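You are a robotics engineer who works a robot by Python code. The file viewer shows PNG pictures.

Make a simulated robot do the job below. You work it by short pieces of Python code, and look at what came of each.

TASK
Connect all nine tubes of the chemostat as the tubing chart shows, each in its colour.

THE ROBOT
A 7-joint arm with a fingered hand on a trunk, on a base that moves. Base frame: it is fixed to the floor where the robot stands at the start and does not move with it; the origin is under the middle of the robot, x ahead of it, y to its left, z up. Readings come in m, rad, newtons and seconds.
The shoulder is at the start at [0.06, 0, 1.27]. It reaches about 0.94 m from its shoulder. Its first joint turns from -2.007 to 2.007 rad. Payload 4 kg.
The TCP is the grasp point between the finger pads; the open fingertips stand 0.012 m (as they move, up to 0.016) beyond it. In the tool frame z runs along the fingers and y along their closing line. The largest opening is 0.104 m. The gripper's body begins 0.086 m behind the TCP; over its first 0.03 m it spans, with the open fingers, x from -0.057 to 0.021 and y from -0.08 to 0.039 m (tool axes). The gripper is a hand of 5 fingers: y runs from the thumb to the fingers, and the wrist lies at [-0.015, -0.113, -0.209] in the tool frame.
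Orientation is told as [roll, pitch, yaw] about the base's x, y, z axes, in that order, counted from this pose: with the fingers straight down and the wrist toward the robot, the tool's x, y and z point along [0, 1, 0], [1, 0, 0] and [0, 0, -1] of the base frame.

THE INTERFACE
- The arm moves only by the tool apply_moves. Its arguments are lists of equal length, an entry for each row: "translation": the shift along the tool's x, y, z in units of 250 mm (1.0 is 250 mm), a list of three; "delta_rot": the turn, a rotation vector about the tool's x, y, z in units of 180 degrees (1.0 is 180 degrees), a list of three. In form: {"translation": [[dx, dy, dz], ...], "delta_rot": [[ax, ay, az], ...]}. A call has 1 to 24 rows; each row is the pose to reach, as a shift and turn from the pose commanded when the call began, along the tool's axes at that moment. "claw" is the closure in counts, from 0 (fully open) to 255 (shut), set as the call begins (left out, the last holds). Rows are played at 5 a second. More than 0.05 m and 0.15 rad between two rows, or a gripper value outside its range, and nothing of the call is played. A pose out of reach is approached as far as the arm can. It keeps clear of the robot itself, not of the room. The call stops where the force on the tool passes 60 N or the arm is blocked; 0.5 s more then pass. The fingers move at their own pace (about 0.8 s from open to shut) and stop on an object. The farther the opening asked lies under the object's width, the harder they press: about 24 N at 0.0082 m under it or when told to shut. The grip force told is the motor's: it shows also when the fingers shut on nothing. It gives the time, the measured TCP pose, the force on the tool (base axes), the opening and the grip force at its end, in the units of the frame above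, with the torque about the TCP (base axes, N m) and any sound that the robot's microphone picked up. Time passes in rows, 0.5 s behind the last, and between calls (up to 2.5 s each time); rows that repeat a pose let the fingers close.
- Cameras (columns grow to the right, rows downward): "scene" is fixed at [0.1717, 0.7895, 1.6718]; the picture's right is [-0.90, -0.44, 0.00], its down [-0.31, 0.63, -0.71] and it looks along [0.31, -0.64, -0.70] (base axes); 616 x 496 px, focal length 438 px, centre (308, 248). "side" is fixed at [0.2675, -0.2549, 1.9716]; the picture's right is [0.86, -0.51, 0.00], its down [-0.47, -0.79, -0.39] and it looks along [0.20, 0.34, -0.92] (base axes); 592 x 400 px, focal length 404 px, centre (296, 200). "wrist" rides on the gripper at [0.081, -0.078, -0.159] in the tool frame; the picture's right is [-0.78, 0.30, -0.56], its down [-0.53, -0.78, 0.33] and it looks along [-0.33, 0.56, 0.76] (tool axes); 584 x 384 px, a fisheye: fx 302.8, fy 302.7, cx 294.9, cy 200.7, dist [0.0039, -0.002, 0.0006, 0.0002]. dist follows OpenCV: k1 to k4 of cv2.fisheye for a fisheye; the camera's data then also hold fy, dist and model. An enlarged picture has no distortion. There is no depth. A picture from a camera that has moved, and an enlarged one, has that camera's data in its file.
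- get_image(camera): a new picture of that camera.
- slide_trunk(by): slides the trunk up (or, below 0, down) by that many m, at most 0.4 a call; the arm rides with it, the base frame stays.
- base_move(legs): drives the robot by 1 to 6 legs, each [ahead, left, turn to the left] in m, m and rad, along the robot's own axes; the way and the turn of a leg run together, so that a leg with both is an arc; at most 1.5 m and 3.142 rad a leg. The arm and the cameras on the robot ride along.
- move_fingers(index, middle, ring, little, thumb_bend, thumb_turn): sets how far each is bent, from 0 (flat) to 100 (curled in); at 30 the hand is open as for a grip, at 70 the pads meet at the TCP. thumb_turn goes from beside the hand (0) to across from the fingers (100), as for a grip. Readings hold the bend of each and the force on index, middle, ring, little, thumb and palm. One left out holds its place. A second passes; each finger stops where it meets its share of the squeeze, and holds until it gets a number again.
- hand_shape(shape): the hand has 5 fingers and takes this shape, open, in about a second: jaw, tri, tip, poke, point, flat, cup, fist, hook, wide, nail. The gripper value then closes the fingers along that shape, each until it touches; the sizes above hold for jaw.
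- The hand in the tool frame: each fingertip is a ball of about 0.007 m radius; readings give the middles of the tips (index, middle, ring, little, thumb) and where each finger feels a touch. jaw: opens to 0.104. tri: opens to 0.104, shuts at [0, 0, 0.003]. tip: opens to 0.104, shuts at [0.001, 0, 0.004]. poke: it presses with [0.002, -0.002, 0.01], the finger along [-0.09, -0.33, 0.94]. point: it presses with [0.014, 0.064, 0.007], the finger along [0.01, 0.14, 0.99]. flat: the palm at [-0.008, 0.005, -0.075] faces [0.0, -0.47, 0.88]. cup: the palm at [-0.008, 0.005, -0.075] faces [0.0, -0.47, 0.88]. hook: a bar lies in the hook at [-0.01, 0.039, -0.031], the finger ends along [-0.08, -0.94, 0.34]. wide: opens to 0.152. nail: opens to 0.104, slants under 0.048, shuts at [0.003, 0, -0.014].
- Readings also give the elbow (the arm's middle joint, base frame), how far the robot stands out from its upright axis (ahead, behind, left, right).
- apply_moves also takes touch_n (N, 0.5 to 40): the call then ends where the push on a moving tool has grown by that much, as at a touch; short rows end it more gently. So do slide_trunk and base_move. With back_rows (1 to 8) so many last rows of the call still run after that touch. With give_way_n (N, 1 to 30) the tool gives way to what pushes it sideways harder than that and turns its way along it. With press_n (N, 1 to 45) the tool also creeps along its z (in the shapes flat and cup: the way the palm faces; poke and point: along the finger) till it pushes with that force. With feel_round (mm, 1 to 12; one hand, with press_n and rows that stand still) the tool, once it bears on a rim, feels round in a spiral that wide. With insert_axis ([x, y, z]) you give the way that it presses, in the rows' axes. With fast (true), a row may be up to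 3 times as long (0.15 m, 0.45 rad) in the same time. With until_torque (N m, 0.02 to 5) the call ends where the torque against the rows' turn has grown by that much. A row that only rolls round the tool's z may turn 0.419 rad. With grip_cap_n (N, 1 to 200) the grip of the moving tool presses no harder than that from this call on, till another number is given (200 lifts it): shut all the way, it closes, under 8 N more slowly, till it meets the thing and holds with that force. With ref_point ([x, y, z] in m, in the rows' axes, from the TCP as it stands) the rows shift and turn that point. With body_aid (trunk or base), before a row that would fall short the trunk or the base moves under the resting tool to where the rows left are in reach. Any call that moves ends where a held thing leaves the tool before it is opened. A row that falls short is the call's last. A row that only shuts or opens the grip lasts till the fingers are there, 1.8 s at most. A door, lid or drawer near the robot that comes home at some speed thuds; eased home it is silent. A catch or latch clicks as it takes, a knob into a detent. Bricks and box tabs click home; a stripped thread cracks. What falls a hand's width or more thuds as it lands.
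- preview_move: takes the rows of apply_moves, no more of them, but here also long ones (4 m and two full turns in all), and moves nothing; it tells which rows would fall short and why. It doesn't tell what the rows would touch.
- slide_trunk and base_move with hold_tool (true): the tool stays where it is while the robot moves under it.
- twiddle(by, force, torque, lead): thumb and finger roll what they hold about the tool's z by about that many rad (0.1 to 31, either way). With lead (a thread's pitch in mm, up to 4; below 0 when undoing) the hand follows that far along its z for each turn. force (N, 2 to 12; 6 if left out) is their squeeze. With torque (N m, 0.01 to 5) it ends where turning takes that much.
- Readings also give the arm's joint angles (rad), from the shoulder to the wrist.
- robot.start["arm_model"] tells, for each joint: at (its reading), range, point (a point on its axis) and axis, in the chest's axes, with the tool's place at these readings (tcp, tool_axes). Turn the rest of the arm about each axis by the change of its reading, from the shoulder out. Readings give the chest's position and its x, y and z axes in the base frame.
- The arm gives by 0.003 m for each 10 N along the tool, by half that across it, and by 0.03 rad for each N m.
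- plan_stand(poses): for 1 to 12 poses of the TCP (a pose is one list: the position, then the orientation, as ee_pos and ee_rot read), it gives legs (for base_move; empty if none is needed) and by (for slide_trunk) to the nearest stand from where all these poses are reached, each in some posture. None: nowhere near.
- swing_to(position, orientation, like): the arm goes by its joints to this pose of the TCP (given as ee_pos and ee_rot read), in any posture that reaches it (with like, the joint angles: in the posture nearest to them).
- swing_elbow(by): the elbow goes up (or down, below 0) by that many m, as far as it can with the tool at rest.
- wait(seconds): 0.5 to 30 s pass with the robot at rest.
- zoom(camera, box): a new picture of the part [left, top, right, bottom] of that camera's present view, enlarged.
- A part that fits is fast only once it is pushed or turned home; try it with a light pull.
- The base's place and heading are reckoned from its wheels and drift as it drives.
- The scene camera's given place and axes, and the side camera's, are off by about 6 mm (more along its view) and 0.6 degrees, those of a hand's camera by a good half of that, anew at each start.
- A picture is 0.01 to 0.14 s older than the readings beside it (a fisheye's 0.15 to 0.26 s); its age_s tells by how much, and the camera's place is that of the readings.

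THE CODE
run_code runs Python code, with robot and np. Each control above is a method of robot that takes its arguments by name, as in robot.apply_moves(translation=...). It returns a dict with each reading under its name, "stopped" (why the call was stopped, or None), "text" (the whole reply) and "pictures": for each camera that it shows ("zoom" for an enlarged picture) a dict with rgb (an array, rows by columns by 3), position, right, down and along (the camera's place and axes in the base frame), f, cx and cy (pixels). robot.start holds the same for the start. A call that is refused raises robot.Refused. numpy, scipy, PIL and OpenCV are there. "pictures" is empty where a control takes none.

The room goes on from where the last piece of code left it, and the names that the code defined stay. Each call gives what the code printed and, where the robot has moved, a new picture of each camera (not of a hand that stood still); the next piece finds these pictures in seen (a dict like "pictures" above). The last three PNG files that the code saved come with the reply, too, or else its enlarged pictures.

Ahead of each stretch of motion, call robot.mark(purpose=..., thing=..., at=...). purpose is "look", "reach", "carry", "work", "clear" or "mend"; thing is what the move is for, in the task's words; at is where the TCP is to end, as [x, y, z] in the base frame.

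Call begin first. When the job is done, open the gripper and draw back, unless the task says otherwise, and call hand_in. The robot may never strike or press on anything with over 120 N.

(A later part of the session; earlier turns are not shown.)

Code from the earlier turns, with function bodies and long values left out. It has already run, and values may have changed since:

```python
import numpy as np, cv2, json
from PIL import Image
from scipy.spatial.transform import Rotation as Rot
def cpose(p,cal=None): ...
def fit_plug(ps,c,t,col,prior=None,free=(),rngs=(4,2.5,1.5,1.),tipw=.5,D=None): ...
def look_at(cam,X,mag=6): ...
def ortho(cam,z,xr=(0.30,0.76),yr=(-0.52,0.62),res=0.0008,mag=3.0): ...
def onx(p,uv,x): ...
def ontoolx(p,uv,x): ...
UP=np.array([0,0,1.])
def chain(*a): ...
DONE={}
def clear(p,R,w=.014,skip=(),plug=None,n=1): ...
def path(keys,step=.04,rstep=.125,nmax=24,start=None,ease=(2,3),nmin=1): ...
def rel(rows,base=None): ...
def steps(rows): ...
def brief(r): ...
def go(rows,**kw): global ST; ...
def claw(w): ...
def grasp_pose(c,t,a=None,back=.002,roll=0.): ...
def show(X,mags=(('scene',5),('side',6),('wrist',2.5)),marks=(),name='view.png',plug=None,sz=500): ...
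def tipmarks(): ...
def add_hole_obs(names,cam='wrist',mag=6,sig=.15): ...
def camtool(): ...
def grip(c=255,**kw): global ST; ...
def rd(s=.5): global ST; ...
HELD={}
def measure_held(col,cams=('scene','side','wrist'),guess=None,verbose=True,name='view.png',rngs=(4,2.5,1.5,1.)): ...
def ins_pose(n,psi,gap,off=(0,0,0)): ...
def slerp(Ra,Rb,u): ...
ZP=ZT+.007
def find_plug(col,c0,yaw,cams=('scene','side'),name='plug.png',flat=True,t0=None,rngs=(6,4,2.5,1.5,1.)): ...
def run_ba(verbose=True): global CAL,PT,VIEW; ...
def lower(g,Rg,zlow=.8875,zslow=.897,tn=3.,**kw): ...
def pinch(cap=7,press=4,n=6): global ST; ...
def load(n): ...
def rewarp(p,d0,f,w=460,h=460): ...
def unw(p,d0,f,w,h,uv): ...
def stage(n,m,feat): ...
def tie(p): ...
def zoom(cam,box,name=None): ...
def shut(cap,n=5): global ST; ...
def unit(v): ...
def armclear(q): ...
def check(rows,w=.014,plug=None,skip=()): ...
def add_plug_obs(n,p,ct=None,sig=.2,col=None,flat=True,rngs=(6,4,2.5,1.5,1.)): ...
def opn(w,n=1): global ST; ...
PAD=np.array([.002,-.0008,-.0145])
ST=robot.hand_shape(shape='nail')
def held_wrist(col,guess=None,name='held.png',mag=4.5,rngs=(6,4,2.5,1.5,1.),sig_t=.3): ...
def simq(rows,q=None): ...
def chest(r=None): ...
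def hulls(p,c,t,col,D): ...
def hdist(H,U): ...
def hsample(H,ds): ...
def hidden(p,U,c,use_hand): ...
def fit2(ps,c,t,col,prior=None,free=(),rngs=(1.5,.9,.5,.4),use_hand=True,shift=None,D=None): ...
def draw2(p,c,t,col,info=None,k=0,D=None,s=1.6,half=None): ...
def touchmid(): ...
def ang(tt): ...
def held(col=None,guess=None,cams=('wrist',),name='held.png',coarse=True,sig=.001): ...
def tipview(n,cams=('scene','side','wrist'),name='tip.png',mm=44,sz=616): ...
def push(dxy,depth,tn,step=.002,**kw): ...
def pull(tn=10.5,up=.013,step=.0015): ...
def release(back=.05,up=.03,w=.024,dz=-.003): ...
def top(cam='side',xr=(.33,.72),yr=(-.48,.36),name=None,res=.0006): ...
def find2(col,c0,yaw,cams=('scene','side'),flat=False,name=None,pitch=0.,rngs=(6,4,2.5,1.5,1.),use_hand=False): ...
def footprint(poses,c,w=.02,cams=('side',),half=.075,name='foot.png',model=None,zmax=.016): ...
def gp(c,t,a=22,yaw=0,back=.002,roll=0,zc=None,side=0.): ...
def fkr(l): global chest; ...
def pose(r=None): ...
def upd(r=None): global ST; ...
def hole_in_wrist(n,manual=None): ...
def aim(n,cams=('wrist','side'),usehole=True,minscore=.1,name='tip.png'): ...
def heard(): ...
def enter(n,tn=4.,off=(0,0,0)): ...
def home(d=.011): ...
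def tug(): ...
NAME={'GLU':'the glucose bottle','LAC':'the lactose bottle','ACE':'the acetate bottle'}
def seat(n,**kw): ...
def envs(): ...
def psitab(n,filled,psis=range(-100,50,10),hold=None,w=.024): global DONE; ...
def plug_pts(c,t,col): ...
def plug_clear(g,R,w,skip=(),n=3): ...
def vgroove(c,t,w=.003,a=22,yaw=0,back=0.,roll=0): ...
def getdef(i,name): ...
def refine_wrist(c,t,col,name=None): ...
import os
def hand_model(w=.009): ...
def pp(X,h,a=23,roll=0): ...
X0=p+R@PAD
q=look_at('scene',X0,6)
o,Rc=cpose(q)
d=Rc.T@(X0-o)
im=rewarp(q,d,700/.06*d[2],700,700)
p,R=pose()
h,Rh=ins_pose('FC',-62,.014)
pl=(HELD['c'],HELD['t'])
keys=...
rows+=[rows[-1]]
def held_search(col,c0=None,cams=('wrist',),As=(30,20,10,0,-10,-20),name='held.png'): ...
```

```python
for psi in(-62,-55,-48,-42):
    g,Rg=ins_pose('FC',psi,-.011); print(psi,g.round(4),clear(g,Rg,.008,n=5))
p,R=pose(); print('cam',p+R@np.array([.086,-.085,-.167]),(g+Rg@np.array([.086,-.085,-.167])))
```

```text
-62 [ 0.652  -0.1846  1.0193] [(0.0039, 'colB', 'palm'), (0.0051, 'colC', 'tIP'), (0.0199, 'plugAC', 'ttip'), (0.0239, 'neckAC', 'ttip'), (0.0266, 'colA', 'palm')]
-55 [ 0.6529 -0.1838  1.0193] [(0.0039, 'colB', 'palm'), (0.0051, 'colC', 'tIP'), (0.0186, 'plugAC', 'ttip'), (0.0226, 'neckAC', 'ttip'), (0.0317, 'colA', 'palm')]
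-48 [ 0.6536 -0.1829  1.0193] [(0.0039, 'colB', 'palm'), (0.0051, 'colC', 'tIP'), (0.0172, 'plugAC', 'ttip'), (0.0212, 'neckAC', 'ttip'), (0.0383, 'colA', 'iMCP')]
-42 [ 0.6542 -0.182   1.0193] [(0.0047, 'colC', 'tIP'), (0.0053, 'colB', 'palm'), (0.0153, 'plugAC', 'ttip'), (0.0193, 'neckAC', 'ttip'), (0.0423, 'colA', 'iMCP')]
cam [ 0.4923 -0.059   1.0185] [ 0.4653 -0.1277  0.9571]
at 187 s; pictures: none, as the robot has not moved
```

```python
def lean_t(lean):
    return Rot.from_rotvec([0,-np.radians(lean),0]).apply(HELD['t'])
def ins2(n,psi,gap,lean=0.,u=0.,off=(0,0,0)):
    "hand pitched 'lean' deg steeper than an upright plug needs; u: share of that by which the hole has turned the plug"
    t0=HELD['t'].copy(); HELD['t']=lean_t(lean); _,R=ins_pose(n,psi,gap); HELD['t']=t0
    return PT[n]+np.array(off)+UP*gap-R@(HELD['c']+.025*lean_t(lean*u)),R
print(ang(HELD['t']),ang(lean_t(3)))
p,R=pose(); h,Rh=ins2('FC',-58,.005,3.)
rows=path([(np.r_[h[:2],(p[2]+h[2])/2+.002],slerp(R,Rh,.7)),(h,Rh)],step=.005,rstep=.04,ease=(1,2)); rows+=[rows[-1]]
if check(rows,w=.007,plug=(HELD['c'],HELD['t'])):
    robot.mark(purpose='carry',thing='red tube, first end, to FEED of column C',at=h.tolist())
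    go(rows)
    if ST['width']>.004: aim('FC')
```

```text
(np.float64(7.6), np.float64(0.7)) (np.float64(10.6), np.float64(0.7))
rows 8 steps [0.002 0.034] least 6 (0.005, 'colC', 'ptip') end (0.005, 'colC', 'ptip') forearm (0.122, 'colB') qend [-0.74  1.52 -1.28  1.91  0.12 -0.8  -0.16] ik 0.0001
   ['every row is in reach']
t 188.6 stop None pos [0.6531, -0.1842, 1.0326] F [-0.3, 0.5, 0.3] T [0.0, -0.01, 0.01] w 0.0055 grip 6.3 ff [6.3, 0.1, 0.1, 0.1, 6.1, 0.1]
  q [-0.74, 1.538, -1.281, 1.908, 0.131, -0.803, -0.143] elbow [0.3172, 0.2336, 1.1833] trunk [-0.754, 0.236] tips [0.0028, 0.0096, -0.0123] [0.0021, -0.013, -0.0156]
  > touch: [[0.0008, 0.0047, -0.0087], -, -, -, [0.0008, -0.009, -0.01]]
  > joints allow a turn about the tool's z of: [5.76, -3.316]
  > stops so far: 1
  off [ 0.6381  0.1339 -2.2004] [ 0.17 -0.23 -0.17]
hole in wrist: off mm [ 1.41 -0.74] score 0.25 hand shift [-0.58 -1.15 -0.91]
held [ 1.5 -1.9 -9.1] a,side (np.float64(7.4), np.float64(-0.1)) pinch at 0.1 miss [ 0.2 -0.  -1.3] inl 60 69 shift [[-0.0, 0.0]] | world tip [ 0.6458 -0.1778  1.0069] tilt [-2.1  2.4]
all views: moved [0.4 0.7 0.2] points [66, 20] inl 77 86 shift [[-0.6, 0.6], [0.1, -0.6]]
tip to port mm [-0.2 -0.1 -2.3] tilt [-2.6  2.6]
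at 189 s; pictures: scene, wrist, side, tip.png
```

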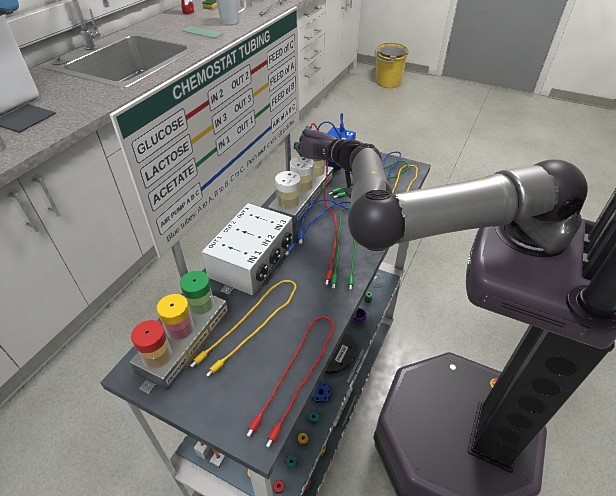

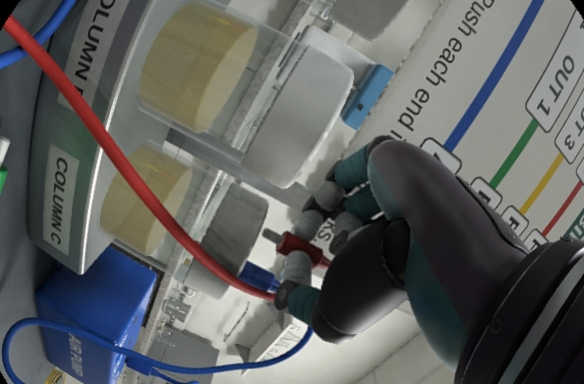

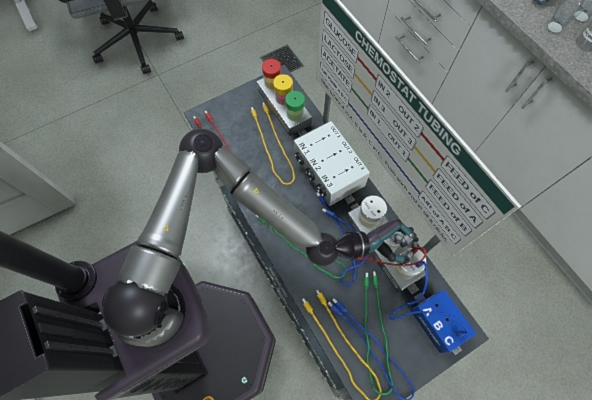

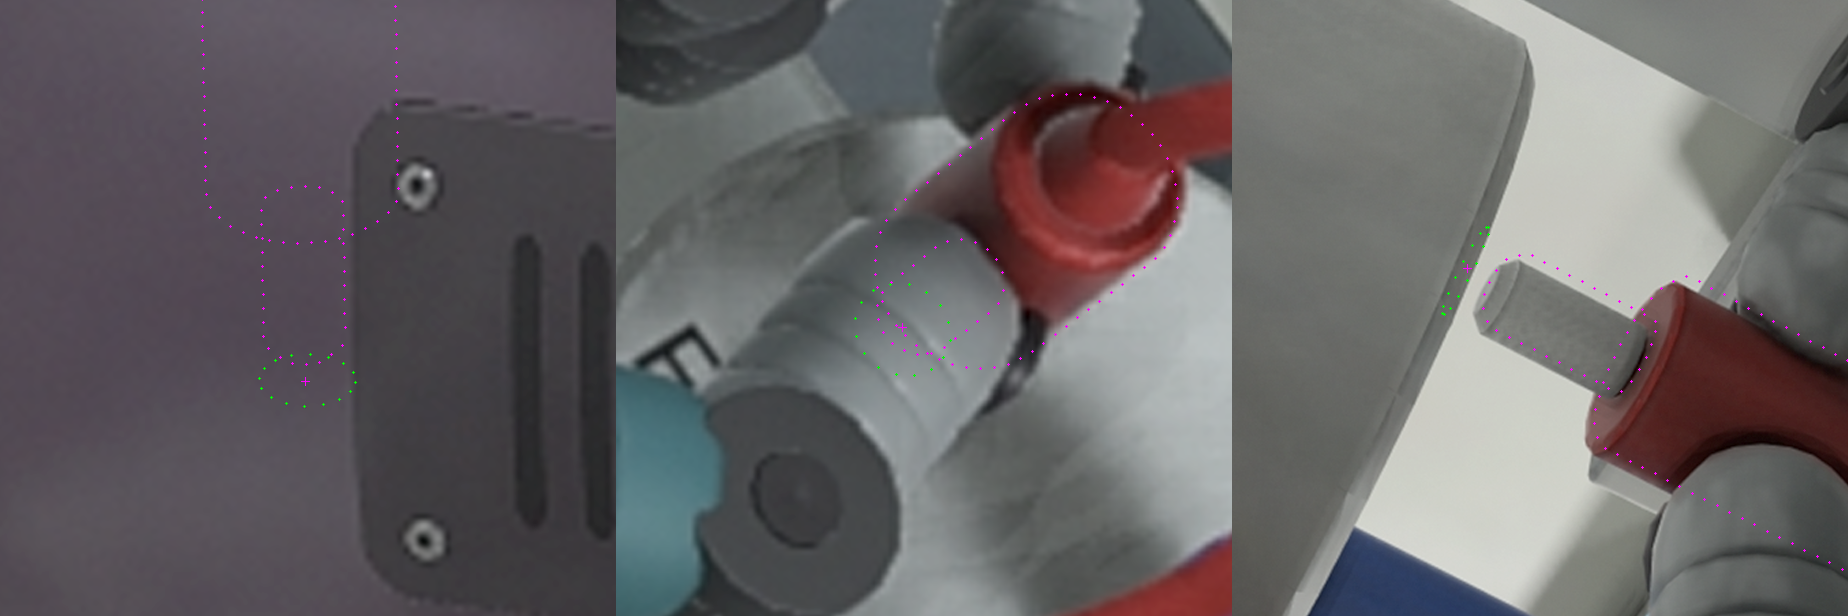

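```python
e=aim('FC',usehole=False,name='t0.png'); os.remove('t0.png')
def enter2(n,lean=0.,tn=4.,off=(0,0,0),deep=.011):
    p,R=pose(); t=R@lean_t(lean); z=R[:,2]-(R[:,2]@t)*t; psi=np.degrees(np.arctan2(z[1],z[0])); TL=HELD['c']+.025*HELD['t']
    tip0=p+R@TL; gap=tip0[2]-PT[n][2]; g0=min(.003,gap-.0005); h,Rh=ins2(n,psi,g0,lean,0,off); t1=h+Rh@TL
    k=max(1 if gap<.005 else 2,int(np.ceil(max(np.linalg.norm(h-p)/.005,Rot.from_matrix(Rh@R.T).magnitude()/.06)))); rows=[]
    for i in range(k):
        u=(i+1)/k; v=min(1,1.4*u); Ri=slerp(R,Rh,v); rows.append((np.r_[(tip0+(t1-tip0)*v)[:2],(tip0+(t1-tip0)*u)[2]]-Ri@TL,Ri))
    for gp_ in np.arange(g0-.002,-deep-1e-4,-.002): rows.append(ins2(n,psi,gp_,lean,np.clip((-gp_-.002)/.004,0,1),off))
    robot.mark(purpose='work',thing='push the tube end into '+NAME[n],at=ins2(n,psi,-.011,lean,1)[0].tolist())
    go(rows,touch_n=tn); p,R=pose(); dep=PT[n][2]-(p+R@TL)[2]; print('depth mm',round(dep*1000,1)); return dep
dep=enter2('FC',3.,tn=3.5,off=(0,-.0002,0)); tipview('FC')
```

```text
held [ 1.5 -1.9 -9.2] a,side (np.float64(7.1), np.float64(-0.2)) pinch at 0.1 miss [ 0.1  0.1 -1.1] inl 65 72 shift [[-0.0, 0.0]] | world tip [ 0.6461 -0.1765  1.0078] tilt [-2.3  2.6]
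all views: moved [ 0.4 -0.2  0.3] points [66, 19] inl 77 85 shift [[-0.2, -0.1], [0.1, -0.0]]
tip to port mm [-0.9 -0.3 -3.2] tilt [-1.9  2.2]
t 190.6 stop stopped in row 7: the force on the tool changed by as much as was asked; the commanded pose now lies on the row's line, as far along as the tool got pos [0.6528, -0.1852, 1.0236] F [1.1, 0.2, 1.8] T [0.06, -0.02, -0.04] w 0.0062 grip 9.8 ff [9.2, 0.0, 0.0, 0.1, 8.1, 0.0]
  q [-0.74, 1.557, -1.267, 1.908, 0.157, -0.81, -0.148] elbow [0.3164, 0.236, 1.1781] trunk [-0.754, 0.236] tips [0.0039, 0.0086, -0.0138] [0.0021, -0.013, -0.0156]
  > touch: [[0.0028, 0.0049, -0.0101], -, -, -, [-0.0005, -0.0066, -0.0098]]
  > joints allow a turn about the tool's z of: [5.76, -3.316]
  > stops so far: 1
  > stopped in row 7: the force on the tool changed by as much as was asked; the commanded pose now lies on the row's line, as far along as the tool got
  off [ 0.8338 -1.4932  3.3401] [-0.19  0.32  0.04]
depth mm 5.7
at 191 s; pictures: scene, wrist, side, tip.png
```

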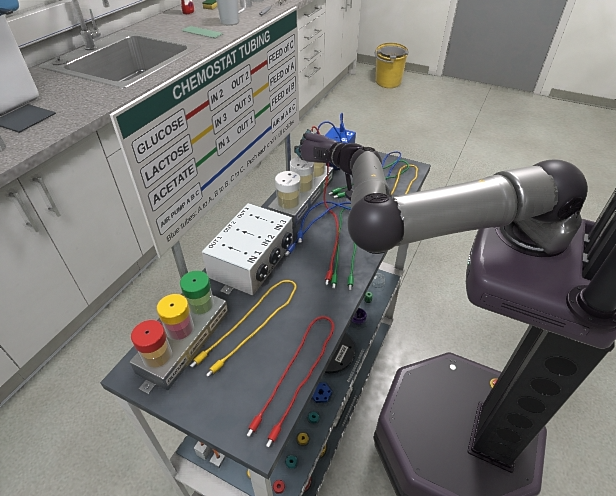

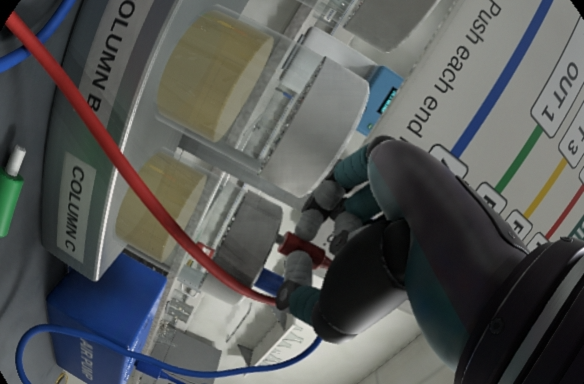

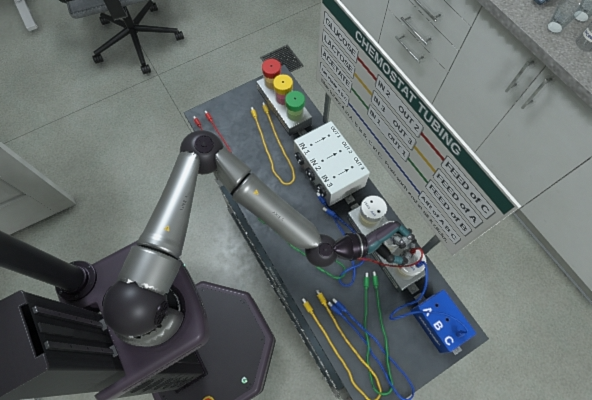

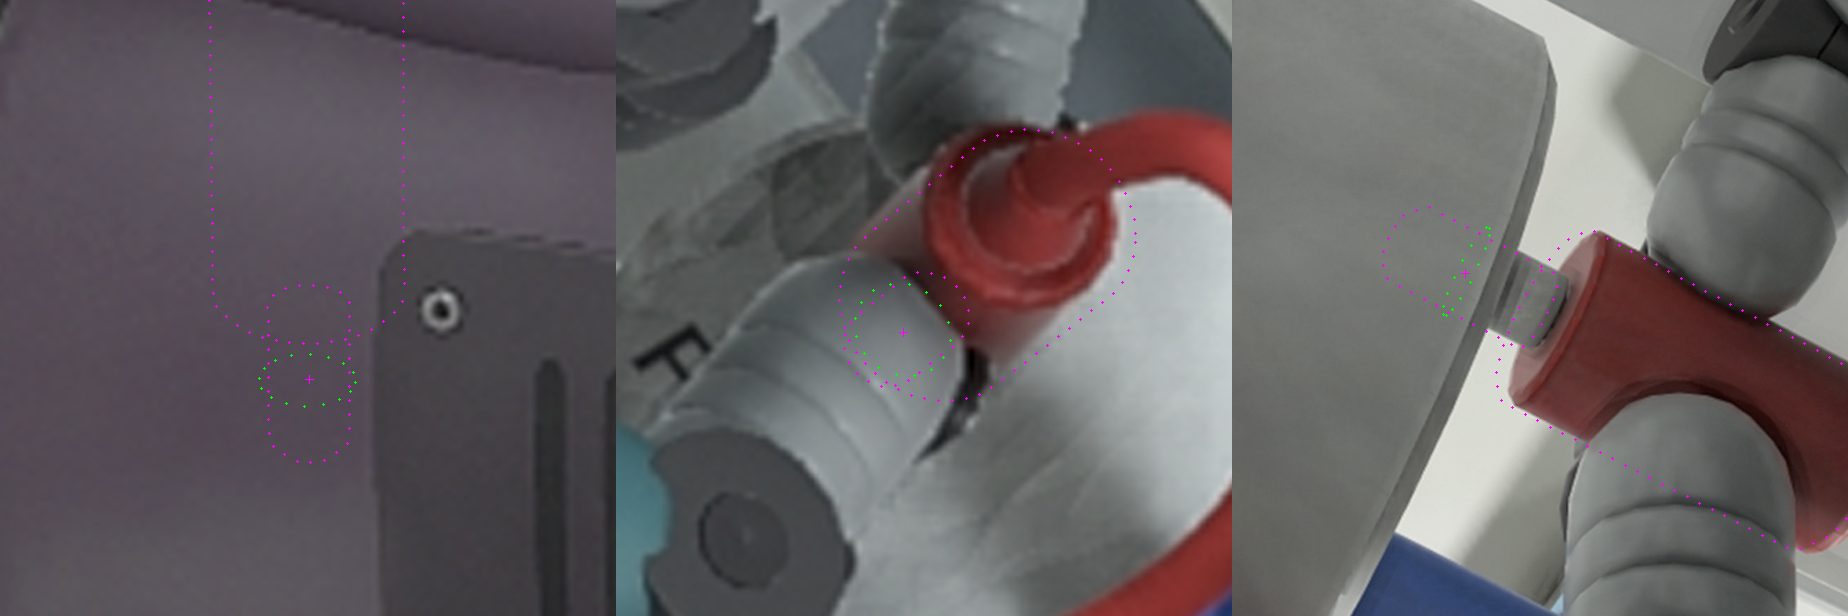

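```python
push([.0004,-.0004],.0135,12,step=.0017); print(heard()); tipview('FC')
```

```text
t 192.7 stop None pos [0.6532, -0.1846, 1.0131] F [-0.3, 1.8, 7.9] T [0.12, 0.01, -0.05] w 0.0061 grip 14.1 ff [14.1, 0.0, 0.1, 0.0, 13.5, 0.1]
  q [-0.735, 1.583, -1.253, 1.892, 0.19, -0.81, -0.157] elbow [0.3209, 0.2341, 1.1724] trunk [-0.754, 0.236] tips [0.0039, 0.0086, -0.0138] [0.0, -0.0114, -0.0151]
  > touch: [[0.0003, 0.0048, -0.0095], -, -, -, [-0.0014, -0.0071, -0.0112]]
  > joints allow a turn about the tool's z of: [5.76, -3.316]
  > heard: snap
  > stops so far: 1
  off [0.2029 0.7787 2.8228] [ 0.04 -0.03 -0.04]
  sank 10.3
['heard: snap']
at 193 s; pictures: scene, wrist, side, tip.png
```

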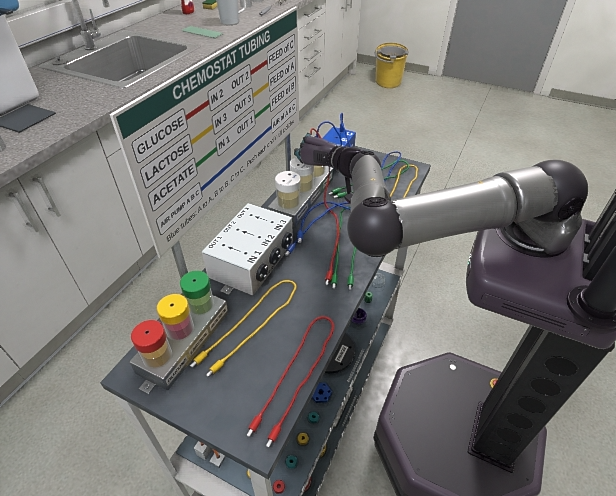

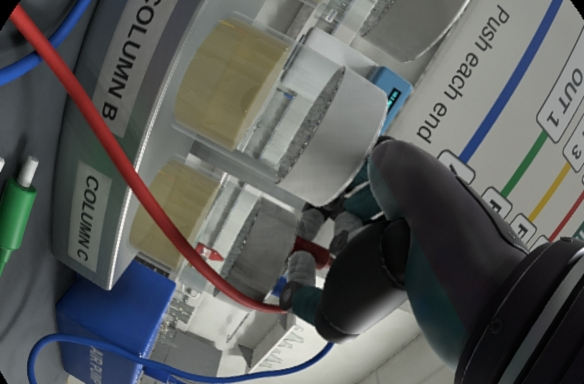

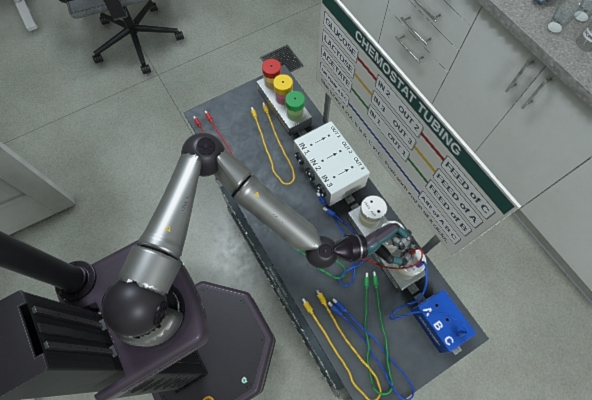

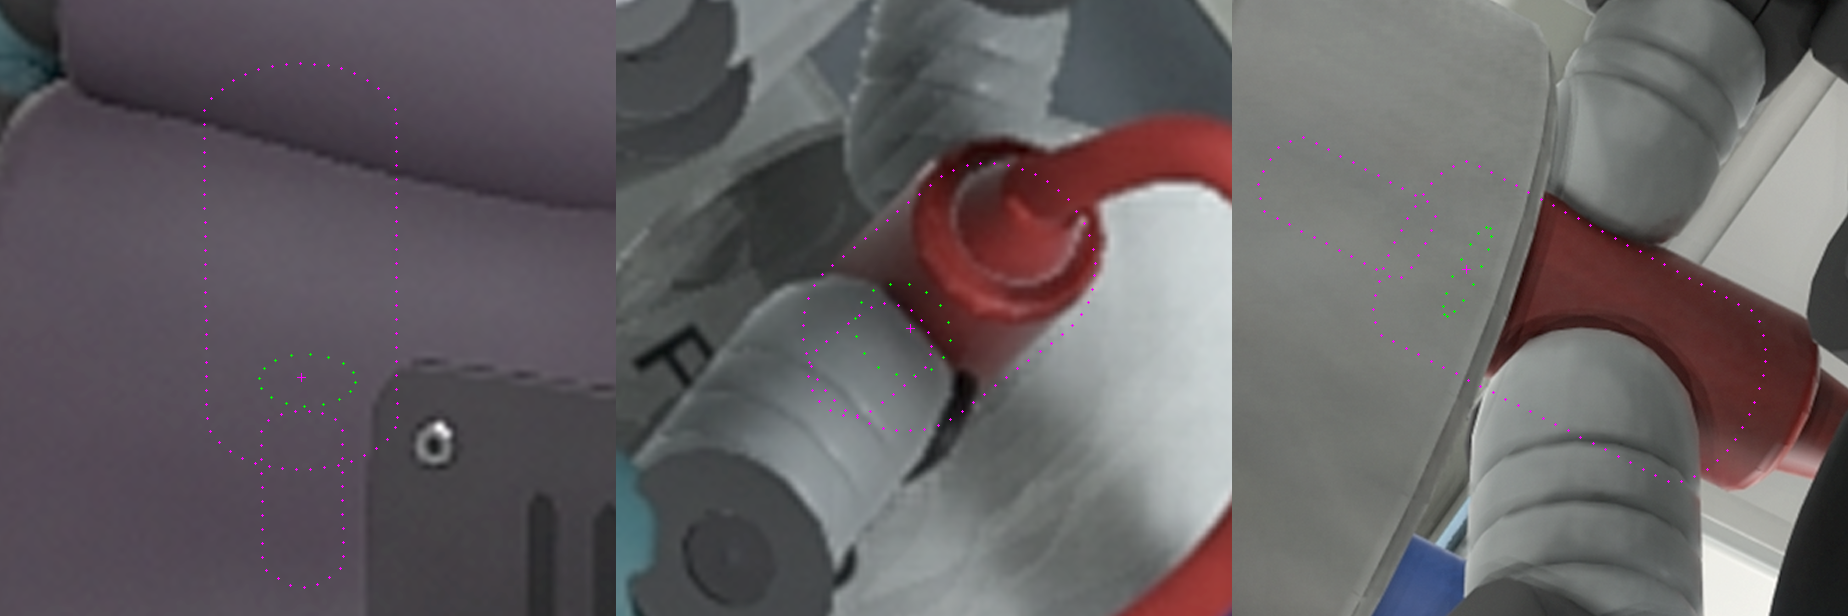

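```python
def tug(n=None,N=3.):
    F=ST['contact_force'][2]; up=(max(F,0)+N)/1500; p,R=pose(); k=4
    if n: robot.mark(purpose='work',thing='light pull on the tube end in '+NAME[n],at=(p+[0,0,up]).tolist())
    go([(p+[0,0,up*(i+1)/k],R) for i in range(k)]); return ST['contact_force'][2]
print(tug('FC')); DONE['FC']='R'
Image.fromarray(ortho('scene',ZP-.003,xr=(.33,.66),yr=(-.26,.34),res=.0005,mag=5)).save('top_scene.png')
Image.fromarray(ortho('side',ZP-.003,xr=(.33,.66),yr=(-.46,.34),res=.0005,mag=5)).save('top_side.png')
```

```text
t 194.2 stop None pos [0.6535, -0.1861, 1.016] F [-0.7, 1.2, -2.1] T [-0.02, 0.0, 0.01] w 0.0061 grip 13.2 ff [8.9, 0.0, 0.0, 0.0, 9.6, 0.0]
  q [-0.737, 1.574, -1.257, 1.899, 0.187, -0.813, -0.155] elbow [0.3194, 0.2342, 1.1704] trunk [-0.754, 0.236] tips [0.0029, 0.0096, -0.0138] [0.003, -0.0127, -0.015]
  > touch: [[0.0014, 0.0039, -0.0103], -, -, -, [0.0025, -0.0084, -0.0108]]
  > joints allow a turn about the tool's z of: [5.76, -3.316]
  > stops so far: 1
  off [ 0.0961 -1.2959 -4.477 ] [ 0.17 -0.24 -0.  ]
-2.1
at 194 s; pictures: scene, wrist, side, top_scene.png, top_side.png
```

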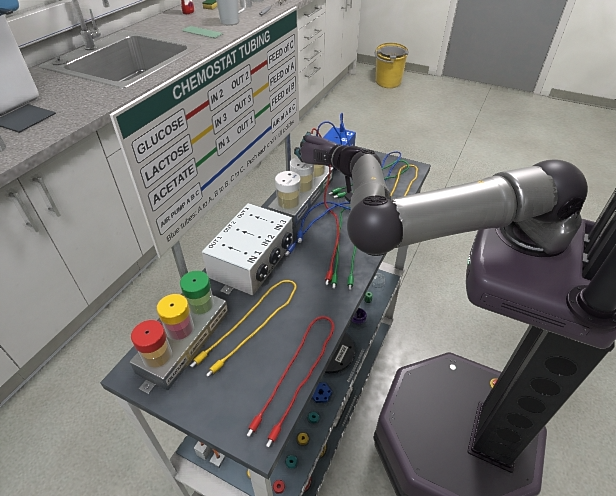

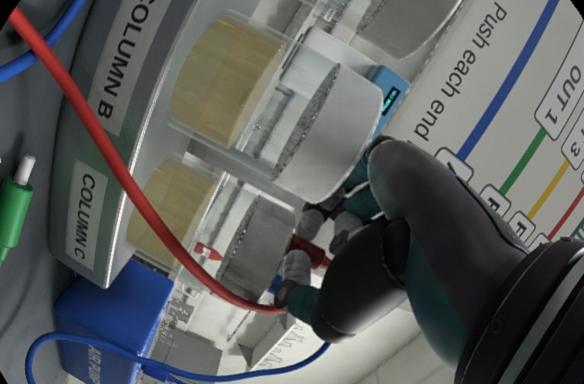

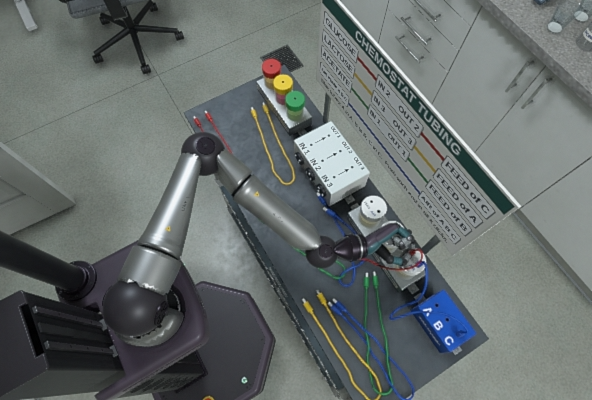

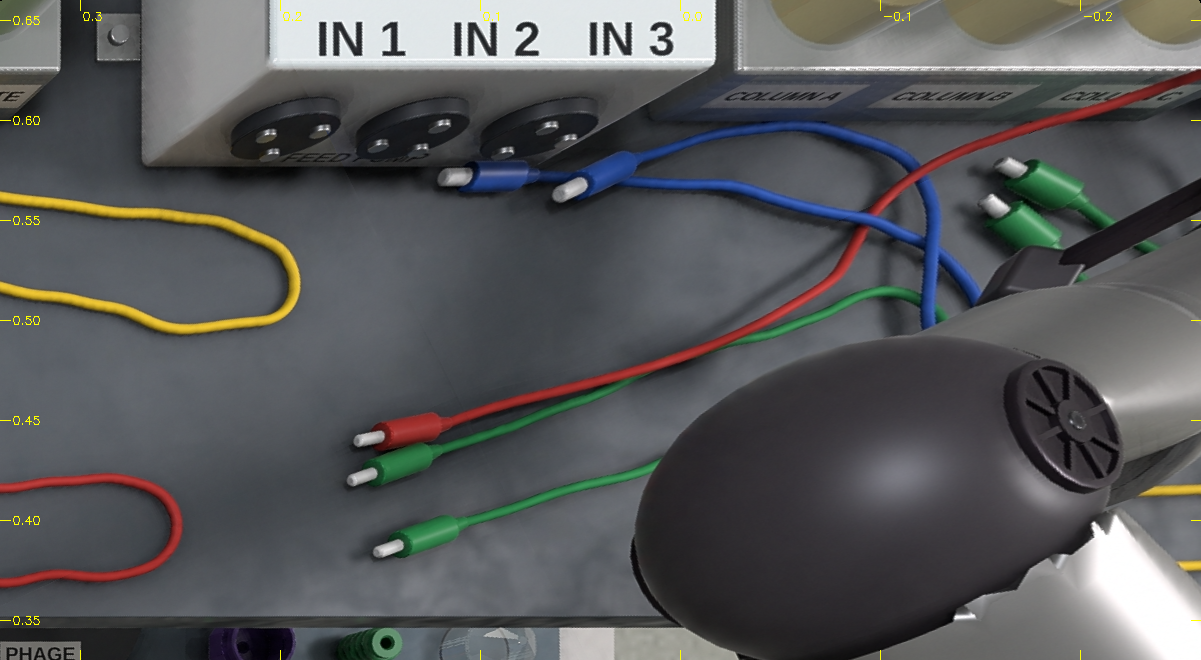

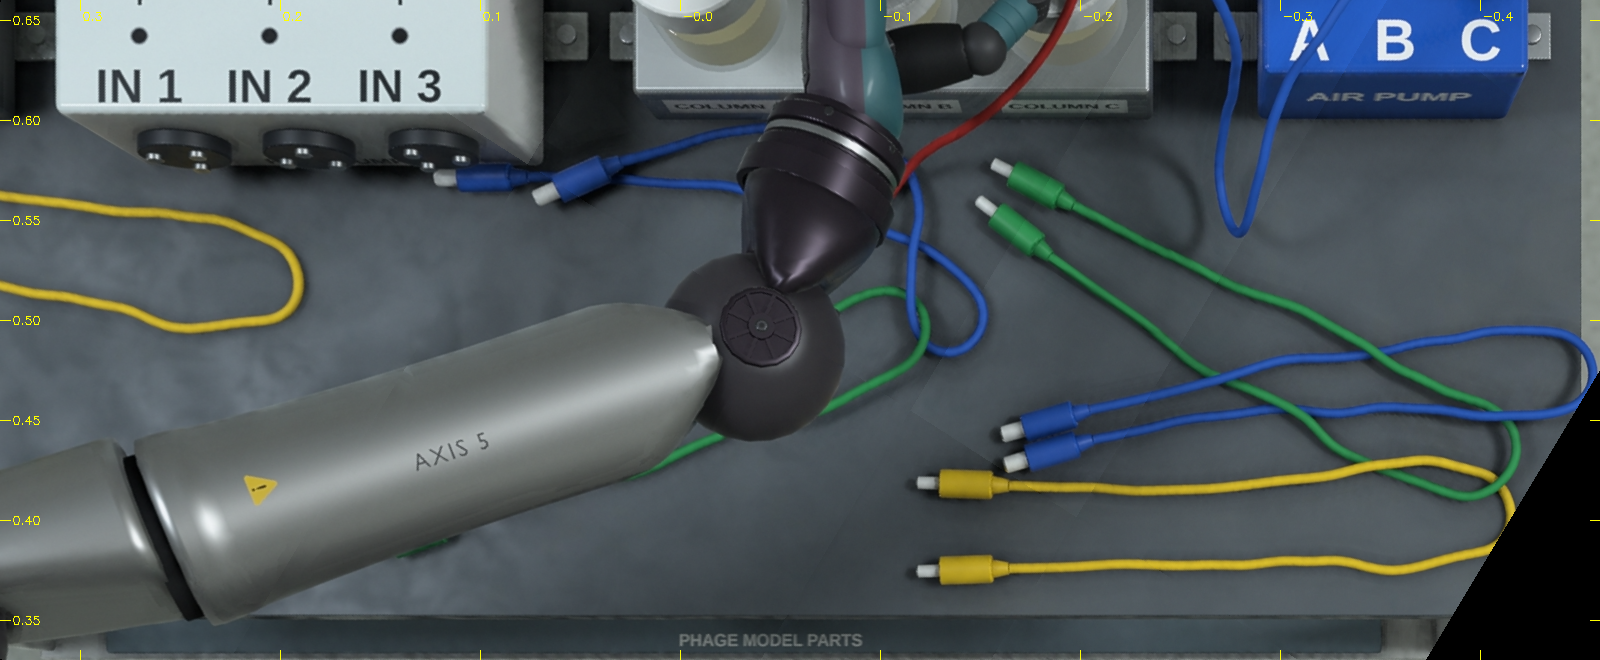

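```python
PLG={}
for k,col,c0,yw in [('GMa','G',(.392,.128),-24),('GMb','G',(.428,.142),-24),('RMa','R',(.444,.138),-15)]:
    PLG[k]=find2(col,c0,yw,cams=('scene',),flat=True,name=k+'.png' if k=='GMa' else None)+(col,)
def hd(t): return float(np.degrees(np.arctan2(t[0],t[1])))
def tv(h): return np.array([np.sin(np.radians(h)),np.cos(np.radians(h)),0.])
def lat(t): return unit(np.array([t[1],-t[0],0.]))
def at_plug(c,t,s=-.002,u=0.,dh=0.,a=18,roll=-1.5,z=None):
    "pinch point s along the plug, u toward the index side, heading turned by dh"
    t=unit(np.r_[t[:2],0]); X=c+s*t+u*lat(t); X[2]=(c[2]+.0012) if z is None else z; return pp(X,hd(t)+dh,a,roll)
c,t,_=PLG['GMa']
for k in PLG: d=PLG[k][0]-c; print(k,'along',round(d@t*1000,1),'lat',round(d@lat(t)*1000,1))
for dh in(0,15,25,30,-25,-35):
    for s in(-.002,.01,.02,.028,.034):
        print(dh,s,[(u,plug_clear(*at_plug(c,t,s,u,dh,a=15),.021,n=1)[0]) for u in(0,-.003)])
```

```text
plug [0.3911 0.1312 0.8878] yaw -19.3 pitch 1.0 inl 54 56
plug [0.427  0.1442 0.8881] yaw -19.5 pitch -0.1 inl 57 58
plug [0.4433 0.1398 0.8878] yaw -10.9 pitch 0.2 inl 50 57
GMa along 0.0 lat 0.0
GMb along 0.4 lat 38.2
RMa along -9.2 lat 52.1
0 -0.002 [(0, (-10.5, 'GMb', 'iDIP')), (-0.003, (-8.5, 'GMb', 'iDIP'))]
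0 0.01 [(0, (-10.5, 'GMb', 'iDIP')), (-0.003, (-8.5, 'GMb', 'iDIP'))]
0 0.02 [(0, (-7.0, 'GMb', 'iDIP')), (-0.003, (-5.0, 'GMb', 'iDIP'))]
0 0.028 [(0, (-4.3, 'GMb', 'iDIP')), (-0.003, (-2.9, 'GMb', 'iDIP'))]
0 0.034 [(0, (1.0, 'GMb', 'iDIP')), (-0.003, (1.8, 'GMb', 'iDIP'))]
15 -0.002 [(0, (-9.8, 'GMb', 'iDIP')), (-0.003, (-7.5, 'GMb', 'iDIP'))]
15 0.01 [(0, (-9.8, 'GMb', 'iDIP')), (-0.003, (-7.6, 'GMb', 'iDIP'))]
15 0.02 [(0, (-9.9, 'GMb', 'iDIP')), (-0.003, (-7.6, 'GMb', 'iDIP'))]
15 0.028 [(0, (-6.2, 'GMb', 'iDIP')), (-0.003, (-4.0, 'GMb', 'iDIP'))]
15 0.034 [(0, (-5.9, 'GMb', 'iDIP')), (-0.003, (-3.8, 'GMb', 'iDIP'))]
25 -0.002 [(0, (-5.6, 'GMb', 'iDIP')), (-0.003, (-3.6, 'GMb', 'iDIP'))]
25 0.01 [(0, (-8.3, 'GMb', 'iDIP')), (-0.003, (-5.8, 'GMb', 'iDIP'))]
25 0.02 [(0, (-8.4, 'GMb', 'iDIP')), (-0.003, (-5.8, 'GMb', 'iDIP'))]
25 0.028 [(0, (-8.0, 'GMb', 'iDIP')), (-0.003, (-5.5, 'GMb', 'iDIP'))]
25 0.034 [(0, (-4.8, 'GMb', 'iDIP')), (-0.003, (-2.6, 'GMb', 'iDIP'))]
30 -0.002 [(0, (-3.2, 'GMb', 'iDIP')), (-0.003, (-1.2, 'GMa', 'itip'))]
30 0.01 [(0, (-7.2, 'GMb', 'iDIP')), (-0.003, (-4.5, 'GMb', 'iDIP'))]
30 0.02 [(0, (-7.2, 'GMb', 'iDIP')), (-0.003, (-4.5, 'GMb', 'iDIP'))]
30 0.028 [(0, (-7.2, 'GMb', 'iDIP')), (-0.003, (-4.5, 'GMb', 'iDIP'))]
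30 0.034 [(0, (-5.4, 'GMb', 'iDIP')), (-0.003, (-3.1, 'GMb', 'iDIP'))]
-25 -0.002 [(0, (-7.5, 'GMb', 'iDIP')), (-0.003, (-5.0, 'GMb', 'iDIP'))]
-25 0.01 [(0, (-4.0, 'GMb', 'iDIP')), (-0.003, (-1.6, 'GMb', 'iDIP'))]
-25 0.02 [(0, (1.5, 'GMa', 'ttip')), (-0.003, (2.5, 'GMb', 'rPIP'))]
-25 0.028 [(0, (1.7, 'GMb', 'rPIP')), (-0.003, (2.5, 'GMb', 'rPIP'))]
-25 0.034 [(0, (1.7, 'GMb', 'rPIP')), (-0.003, (2.5, 'GMb', 'rPIP'))]
-35 -0.002 [(0, (-2.3, 'GMb', 'iDIP')), (-0.003, (-2.6, 'GMa', 'itip'))]
-35 0.01 [(0, (-0.1, 'GMa', 'ttip')), (-0.003, (0.8, 'GMa', 'itip'))]
-35 0.02 [(0, (-0.2, 'GMa', 'ttip')), (-0.003, (1.7, 'GMb', 'rPIP'))]
-35 0.028 [(0, (1.5, 'GMb', 'rPIP')), (-0.003, (1.7, 'GMb', 'rPIP'))]
-35 0.034 [(0, (2.8, 'GMb', 'rPIP')), (-0.003, (3.0, 'GMb', 'rPIP'))]
at 194 s; pictures: GMa.png
```

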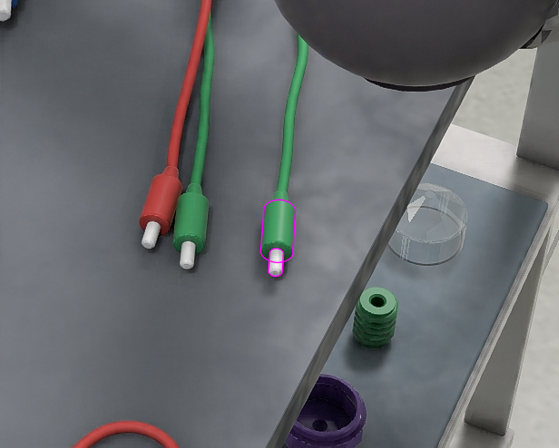

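```python
def leave(to,via=(),w=.021,thing='',dz=-.003,back=.085,up=.03,appr=(0,0,.05),nmax=21,run=True,step=.04,rstep=.125,fr=.1):
    "let go, draw back along the fingers, and go on to the pose 'to'"
    p,R=pose(); d=unit(np.r_[R[:2,2],0]); p1=p+[0,0,dz]; g,Rg=to
    keys=[(p1-d*.03+[0,0,.005],R),(p1-d*back+[0,0,up],slerp(R,Rg,fr))]+[(np.array(v[0],float),slerp(R,Rg,v[1])) for v in via]+[(g+np.array(appr),Rg),(g,Rg)]
    rows=[(p1,R),(p1,R)]+path(keys,step=step,rstep=rstep,start=(p1,R),ease=(5,3),nmax=nmax); rows+=[rows[-1]]
    ok=check(rows[3:],w=w); print([clear(*r,w) for r in rows[2:7]])
    if ok and run:
        robot.mark(purpose='reach',thing=thing,at=g.tolist()); go(rows,claw=claw(w))
    return rows
c,t,_=PLG['GMa']
SL=[(.021,-.003,-25),(.018,-.0055,-20),(.0135,-.0085,-14),(.008,-.011,-9),(.002,-.012,-6),(-.002,-.012,-5)]
for s,u,dh in SL: print(s,u,dh,plug_clear(*at_plug(c,t,s,u,dh,a=16),.021,n=2))
g,Rg=at_plug(c,t,*SL[0],a=15)
rows=leave((g+[0,0,.022],Rg),via=[((.47,.03,1.02),.65)],thing='green tube, first end',run=False)
```

```text
0.021 -0.003 -25 [(1.8, 'GMb', 'rPIP'), (3.1, 'GMa', 'mDIP')]
0.018 -0.0055 -20 [(0.8, 'GMa', 'itip'), (1.8, 'GMb', 'iDIP')]
0.0135 -0.0085 -14 [(-2.3, 'GMa', 'itip'), (0.9, 'GMb', 'iDIP')]
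0.008 -0.011 -9 [(-7.3, 'GMa', 'itip'), (-0.5, 'GMb', 'iDIP')]
0.002 -0.012 -6 [(-8.2, 'GMa', 'itip'), (-0.1, 'GMb', 'iDIP')]
-0.002 -0.012 -5 [(-8.0, 'GMa', 'itip'), (-0.2, 'GMb', 'iDIP')]
rows 19 steps [0.039 0.124] least 0 (0.0047, 'colB', 'iDIP') end (0.0229, 'table', 'ttip') forearm (0.123, 'colA') qend [-0.53  0.8  -0.49  2.27 -1.17 -0.95  0.8 ] ik 0.0001
   ['every row is in reach']
[(0.0015, 'colC', 'ttip'), (0.0047, 'colB', 'iDIP'), (0.0108, 'colB', 'iDIP'), (0.0214, 'colB', 'iDIP'), (0.027, 'colB', 'iDIP')]
at 194 s; pictures: scene, wrist, side
```

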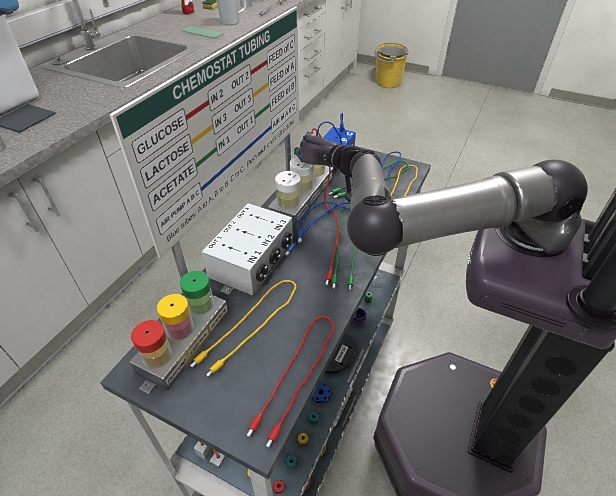

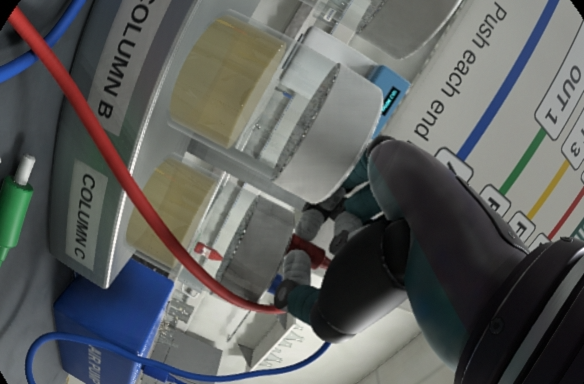

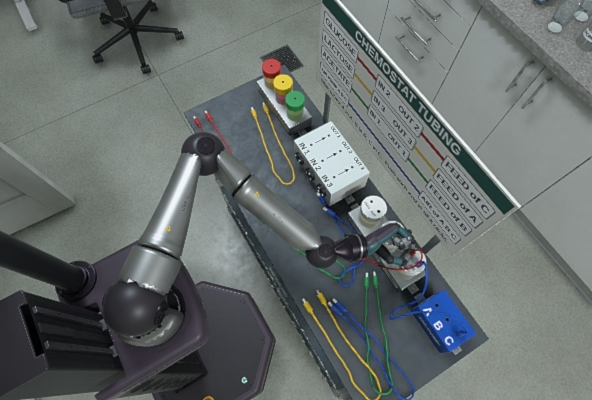

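```python
rows=leave((g+[0,0,.022],Rg),via=[((.47,.03,1.02),.65)],thing='green tube, first end',dz=-.0015)
c2,t2=refine_wrist(c,t,'G',name='ref.png')
```

```text
rows 19 steps [0.039 0.124] least 0 (0.0062, 'colB', 'iDIP') end (0.0229, 'table', 'ttip') forearm (0.123, 'colA') qend [-0.53  0.8  -0.49  2.27 -1.17 -0.95  0.8 ] ik 0.0001
   ['every row is in reach']
[(0.003, 'colC', 'ttip'), (0.0062, 'colB', 'iDIP'), (0.0123, 'colB', 'iDIP'), (0.0229, 'colB', 'iDIP'), (0.0284, 'colB', 'iDIP')]
t 199.0 stop None pos [0.3793, 0.1514, 0.8965] F [0.7, 0.1, -0.3] T [0.0, -0.01, 0.02] w 0.0217 grip 0.0 ff [0.1, 0.1, 0.0, 0.1, 0.0, 0.0]
  q [-0.557, 0.808, -0.522, 2.274, -1.164, -0.97, 0.808] elbow [0.2755, 0.1318, 1.419] trunk [-0.754, 0.236] tips [0.0034, 0.0177, -0.0142] [0.0023, -0.0191, -0.0151]
  > joints allow a turn about the tool's z of: [4.538, -5.411]
  > stops so far: 1
  off [-1.7748 -0.654  -0.1069] [-0.06  0.24  0.03]
wrist says [-2.3 -0.8 -0.1] heading -20.2 inl 34 35
at 199 s; pictures: scene, wrist, side, ref.png
```

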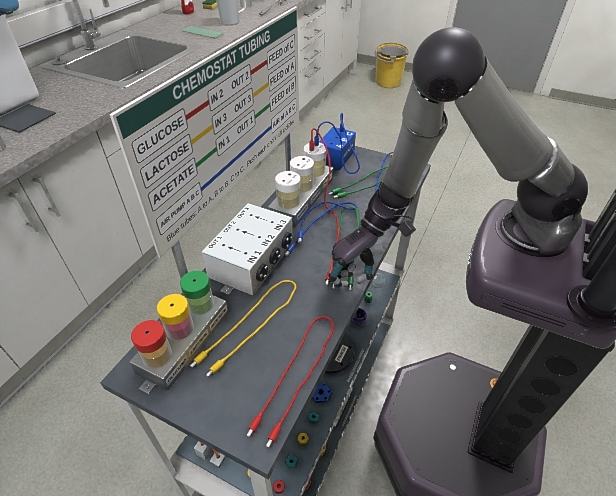

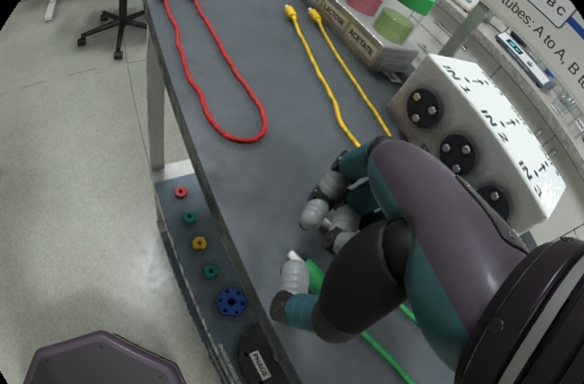

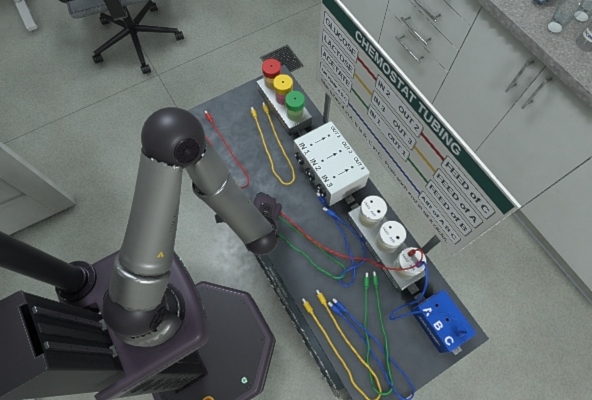

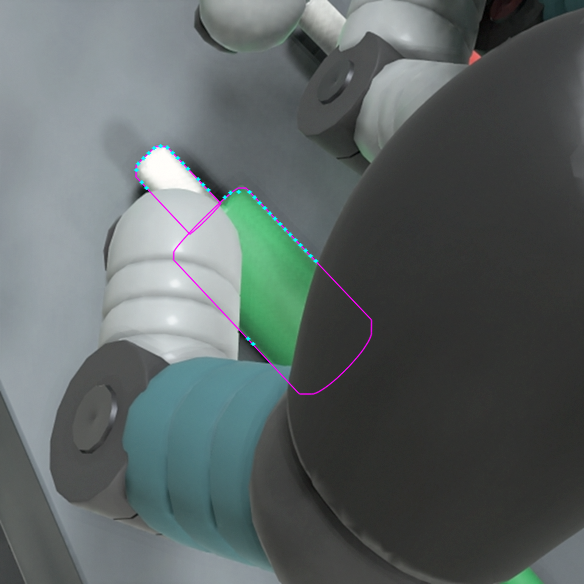

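```python
def slide_in(c,t,SL,a=(15,18),zs=.8905,tn=3.,press=.005,roll=-1.5):
    p,R=pose(); A_=np.linspace(a[0],a[1],len(SL)); g,Rg=at_plug(c,t,*SL[0],a=A_[0],z=zs,roll=roll)
    n=max(2,int(np.ceil((p[2]-g[2])/.005))); rows=[]
    for i in range(n): v=min(1,(i+1)/2); rows.append((np.r_[(p+(g-p)*v)[:2],p[2]+(g[2]-p[2])*(i+1)/n],slerp(R,Rg,v)))
    rows+=[at_plug(c,t,*s,a=aa,z=zs,roll=roll) for s,aa in zip(SL[1:],A_[1:])]
    g,Rg=rows[-1]; rows+=[(g-[0,0,d],Rg) for d in np.arange(.0017,press+1e-4,.0016)]
    print('rows',len(rows),'landing ends at row',n,'slide at',n+len(SL)-1)
    return go(rows,touch_n=tn)
cm=(c+c2)/2; cm[2]=ZP
robot.mark(purpose='reach',thing='green tube, first end',at=at_plug(cm,t,*SL[-1])[0].tolist())
slide_in(cm,t,SL)
p,R=pose(); print('pinch',p+R@PAD); show(p+R@PAD,mags=(('scene',6),('wrist',4)))
```

```text
rows 13 landing ends at row 5 slide at 10
t 202.6 stop stopped in row 13: the force on the tool changed by as much as was asked; the commanded pose now lies on the row's line, as far along as the tool got pos [0.3801, 0.1288, 0.8759] F [0.8, 0.0, 0.2] T [-0.01, 0.02, 0.0] w 0.0215 grip 0.0 ff [0.0, 0.0, 0.0, 0.0, 0.1, 0.0]
  q [-0.506, 0.895, -0.473, 2.363, -0.817, -1.018, 0.785] elbow [0.2958, 0.1299, 1.3936] trunk [-0.754, 0.236] tips [0.0034, 0.0177, -0.0142] [0.0023, -0.0191, -0.0151]
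  > joints allow a turn about the tool's z of: [4.363, -5.585]
  > stops so far: 1
  > stopped in row 13: the force on the tool changed by as much as was asked; the commanded pose now lies on the row's line, as far along as the tool got
  off [0.2903 0.7756 3.9248] [-0.07 -0.1   0.1 ]
pinch [0.3797 0.1253 0.8896]
at 203 s; pictures: scene, wrist, side, view.png
```

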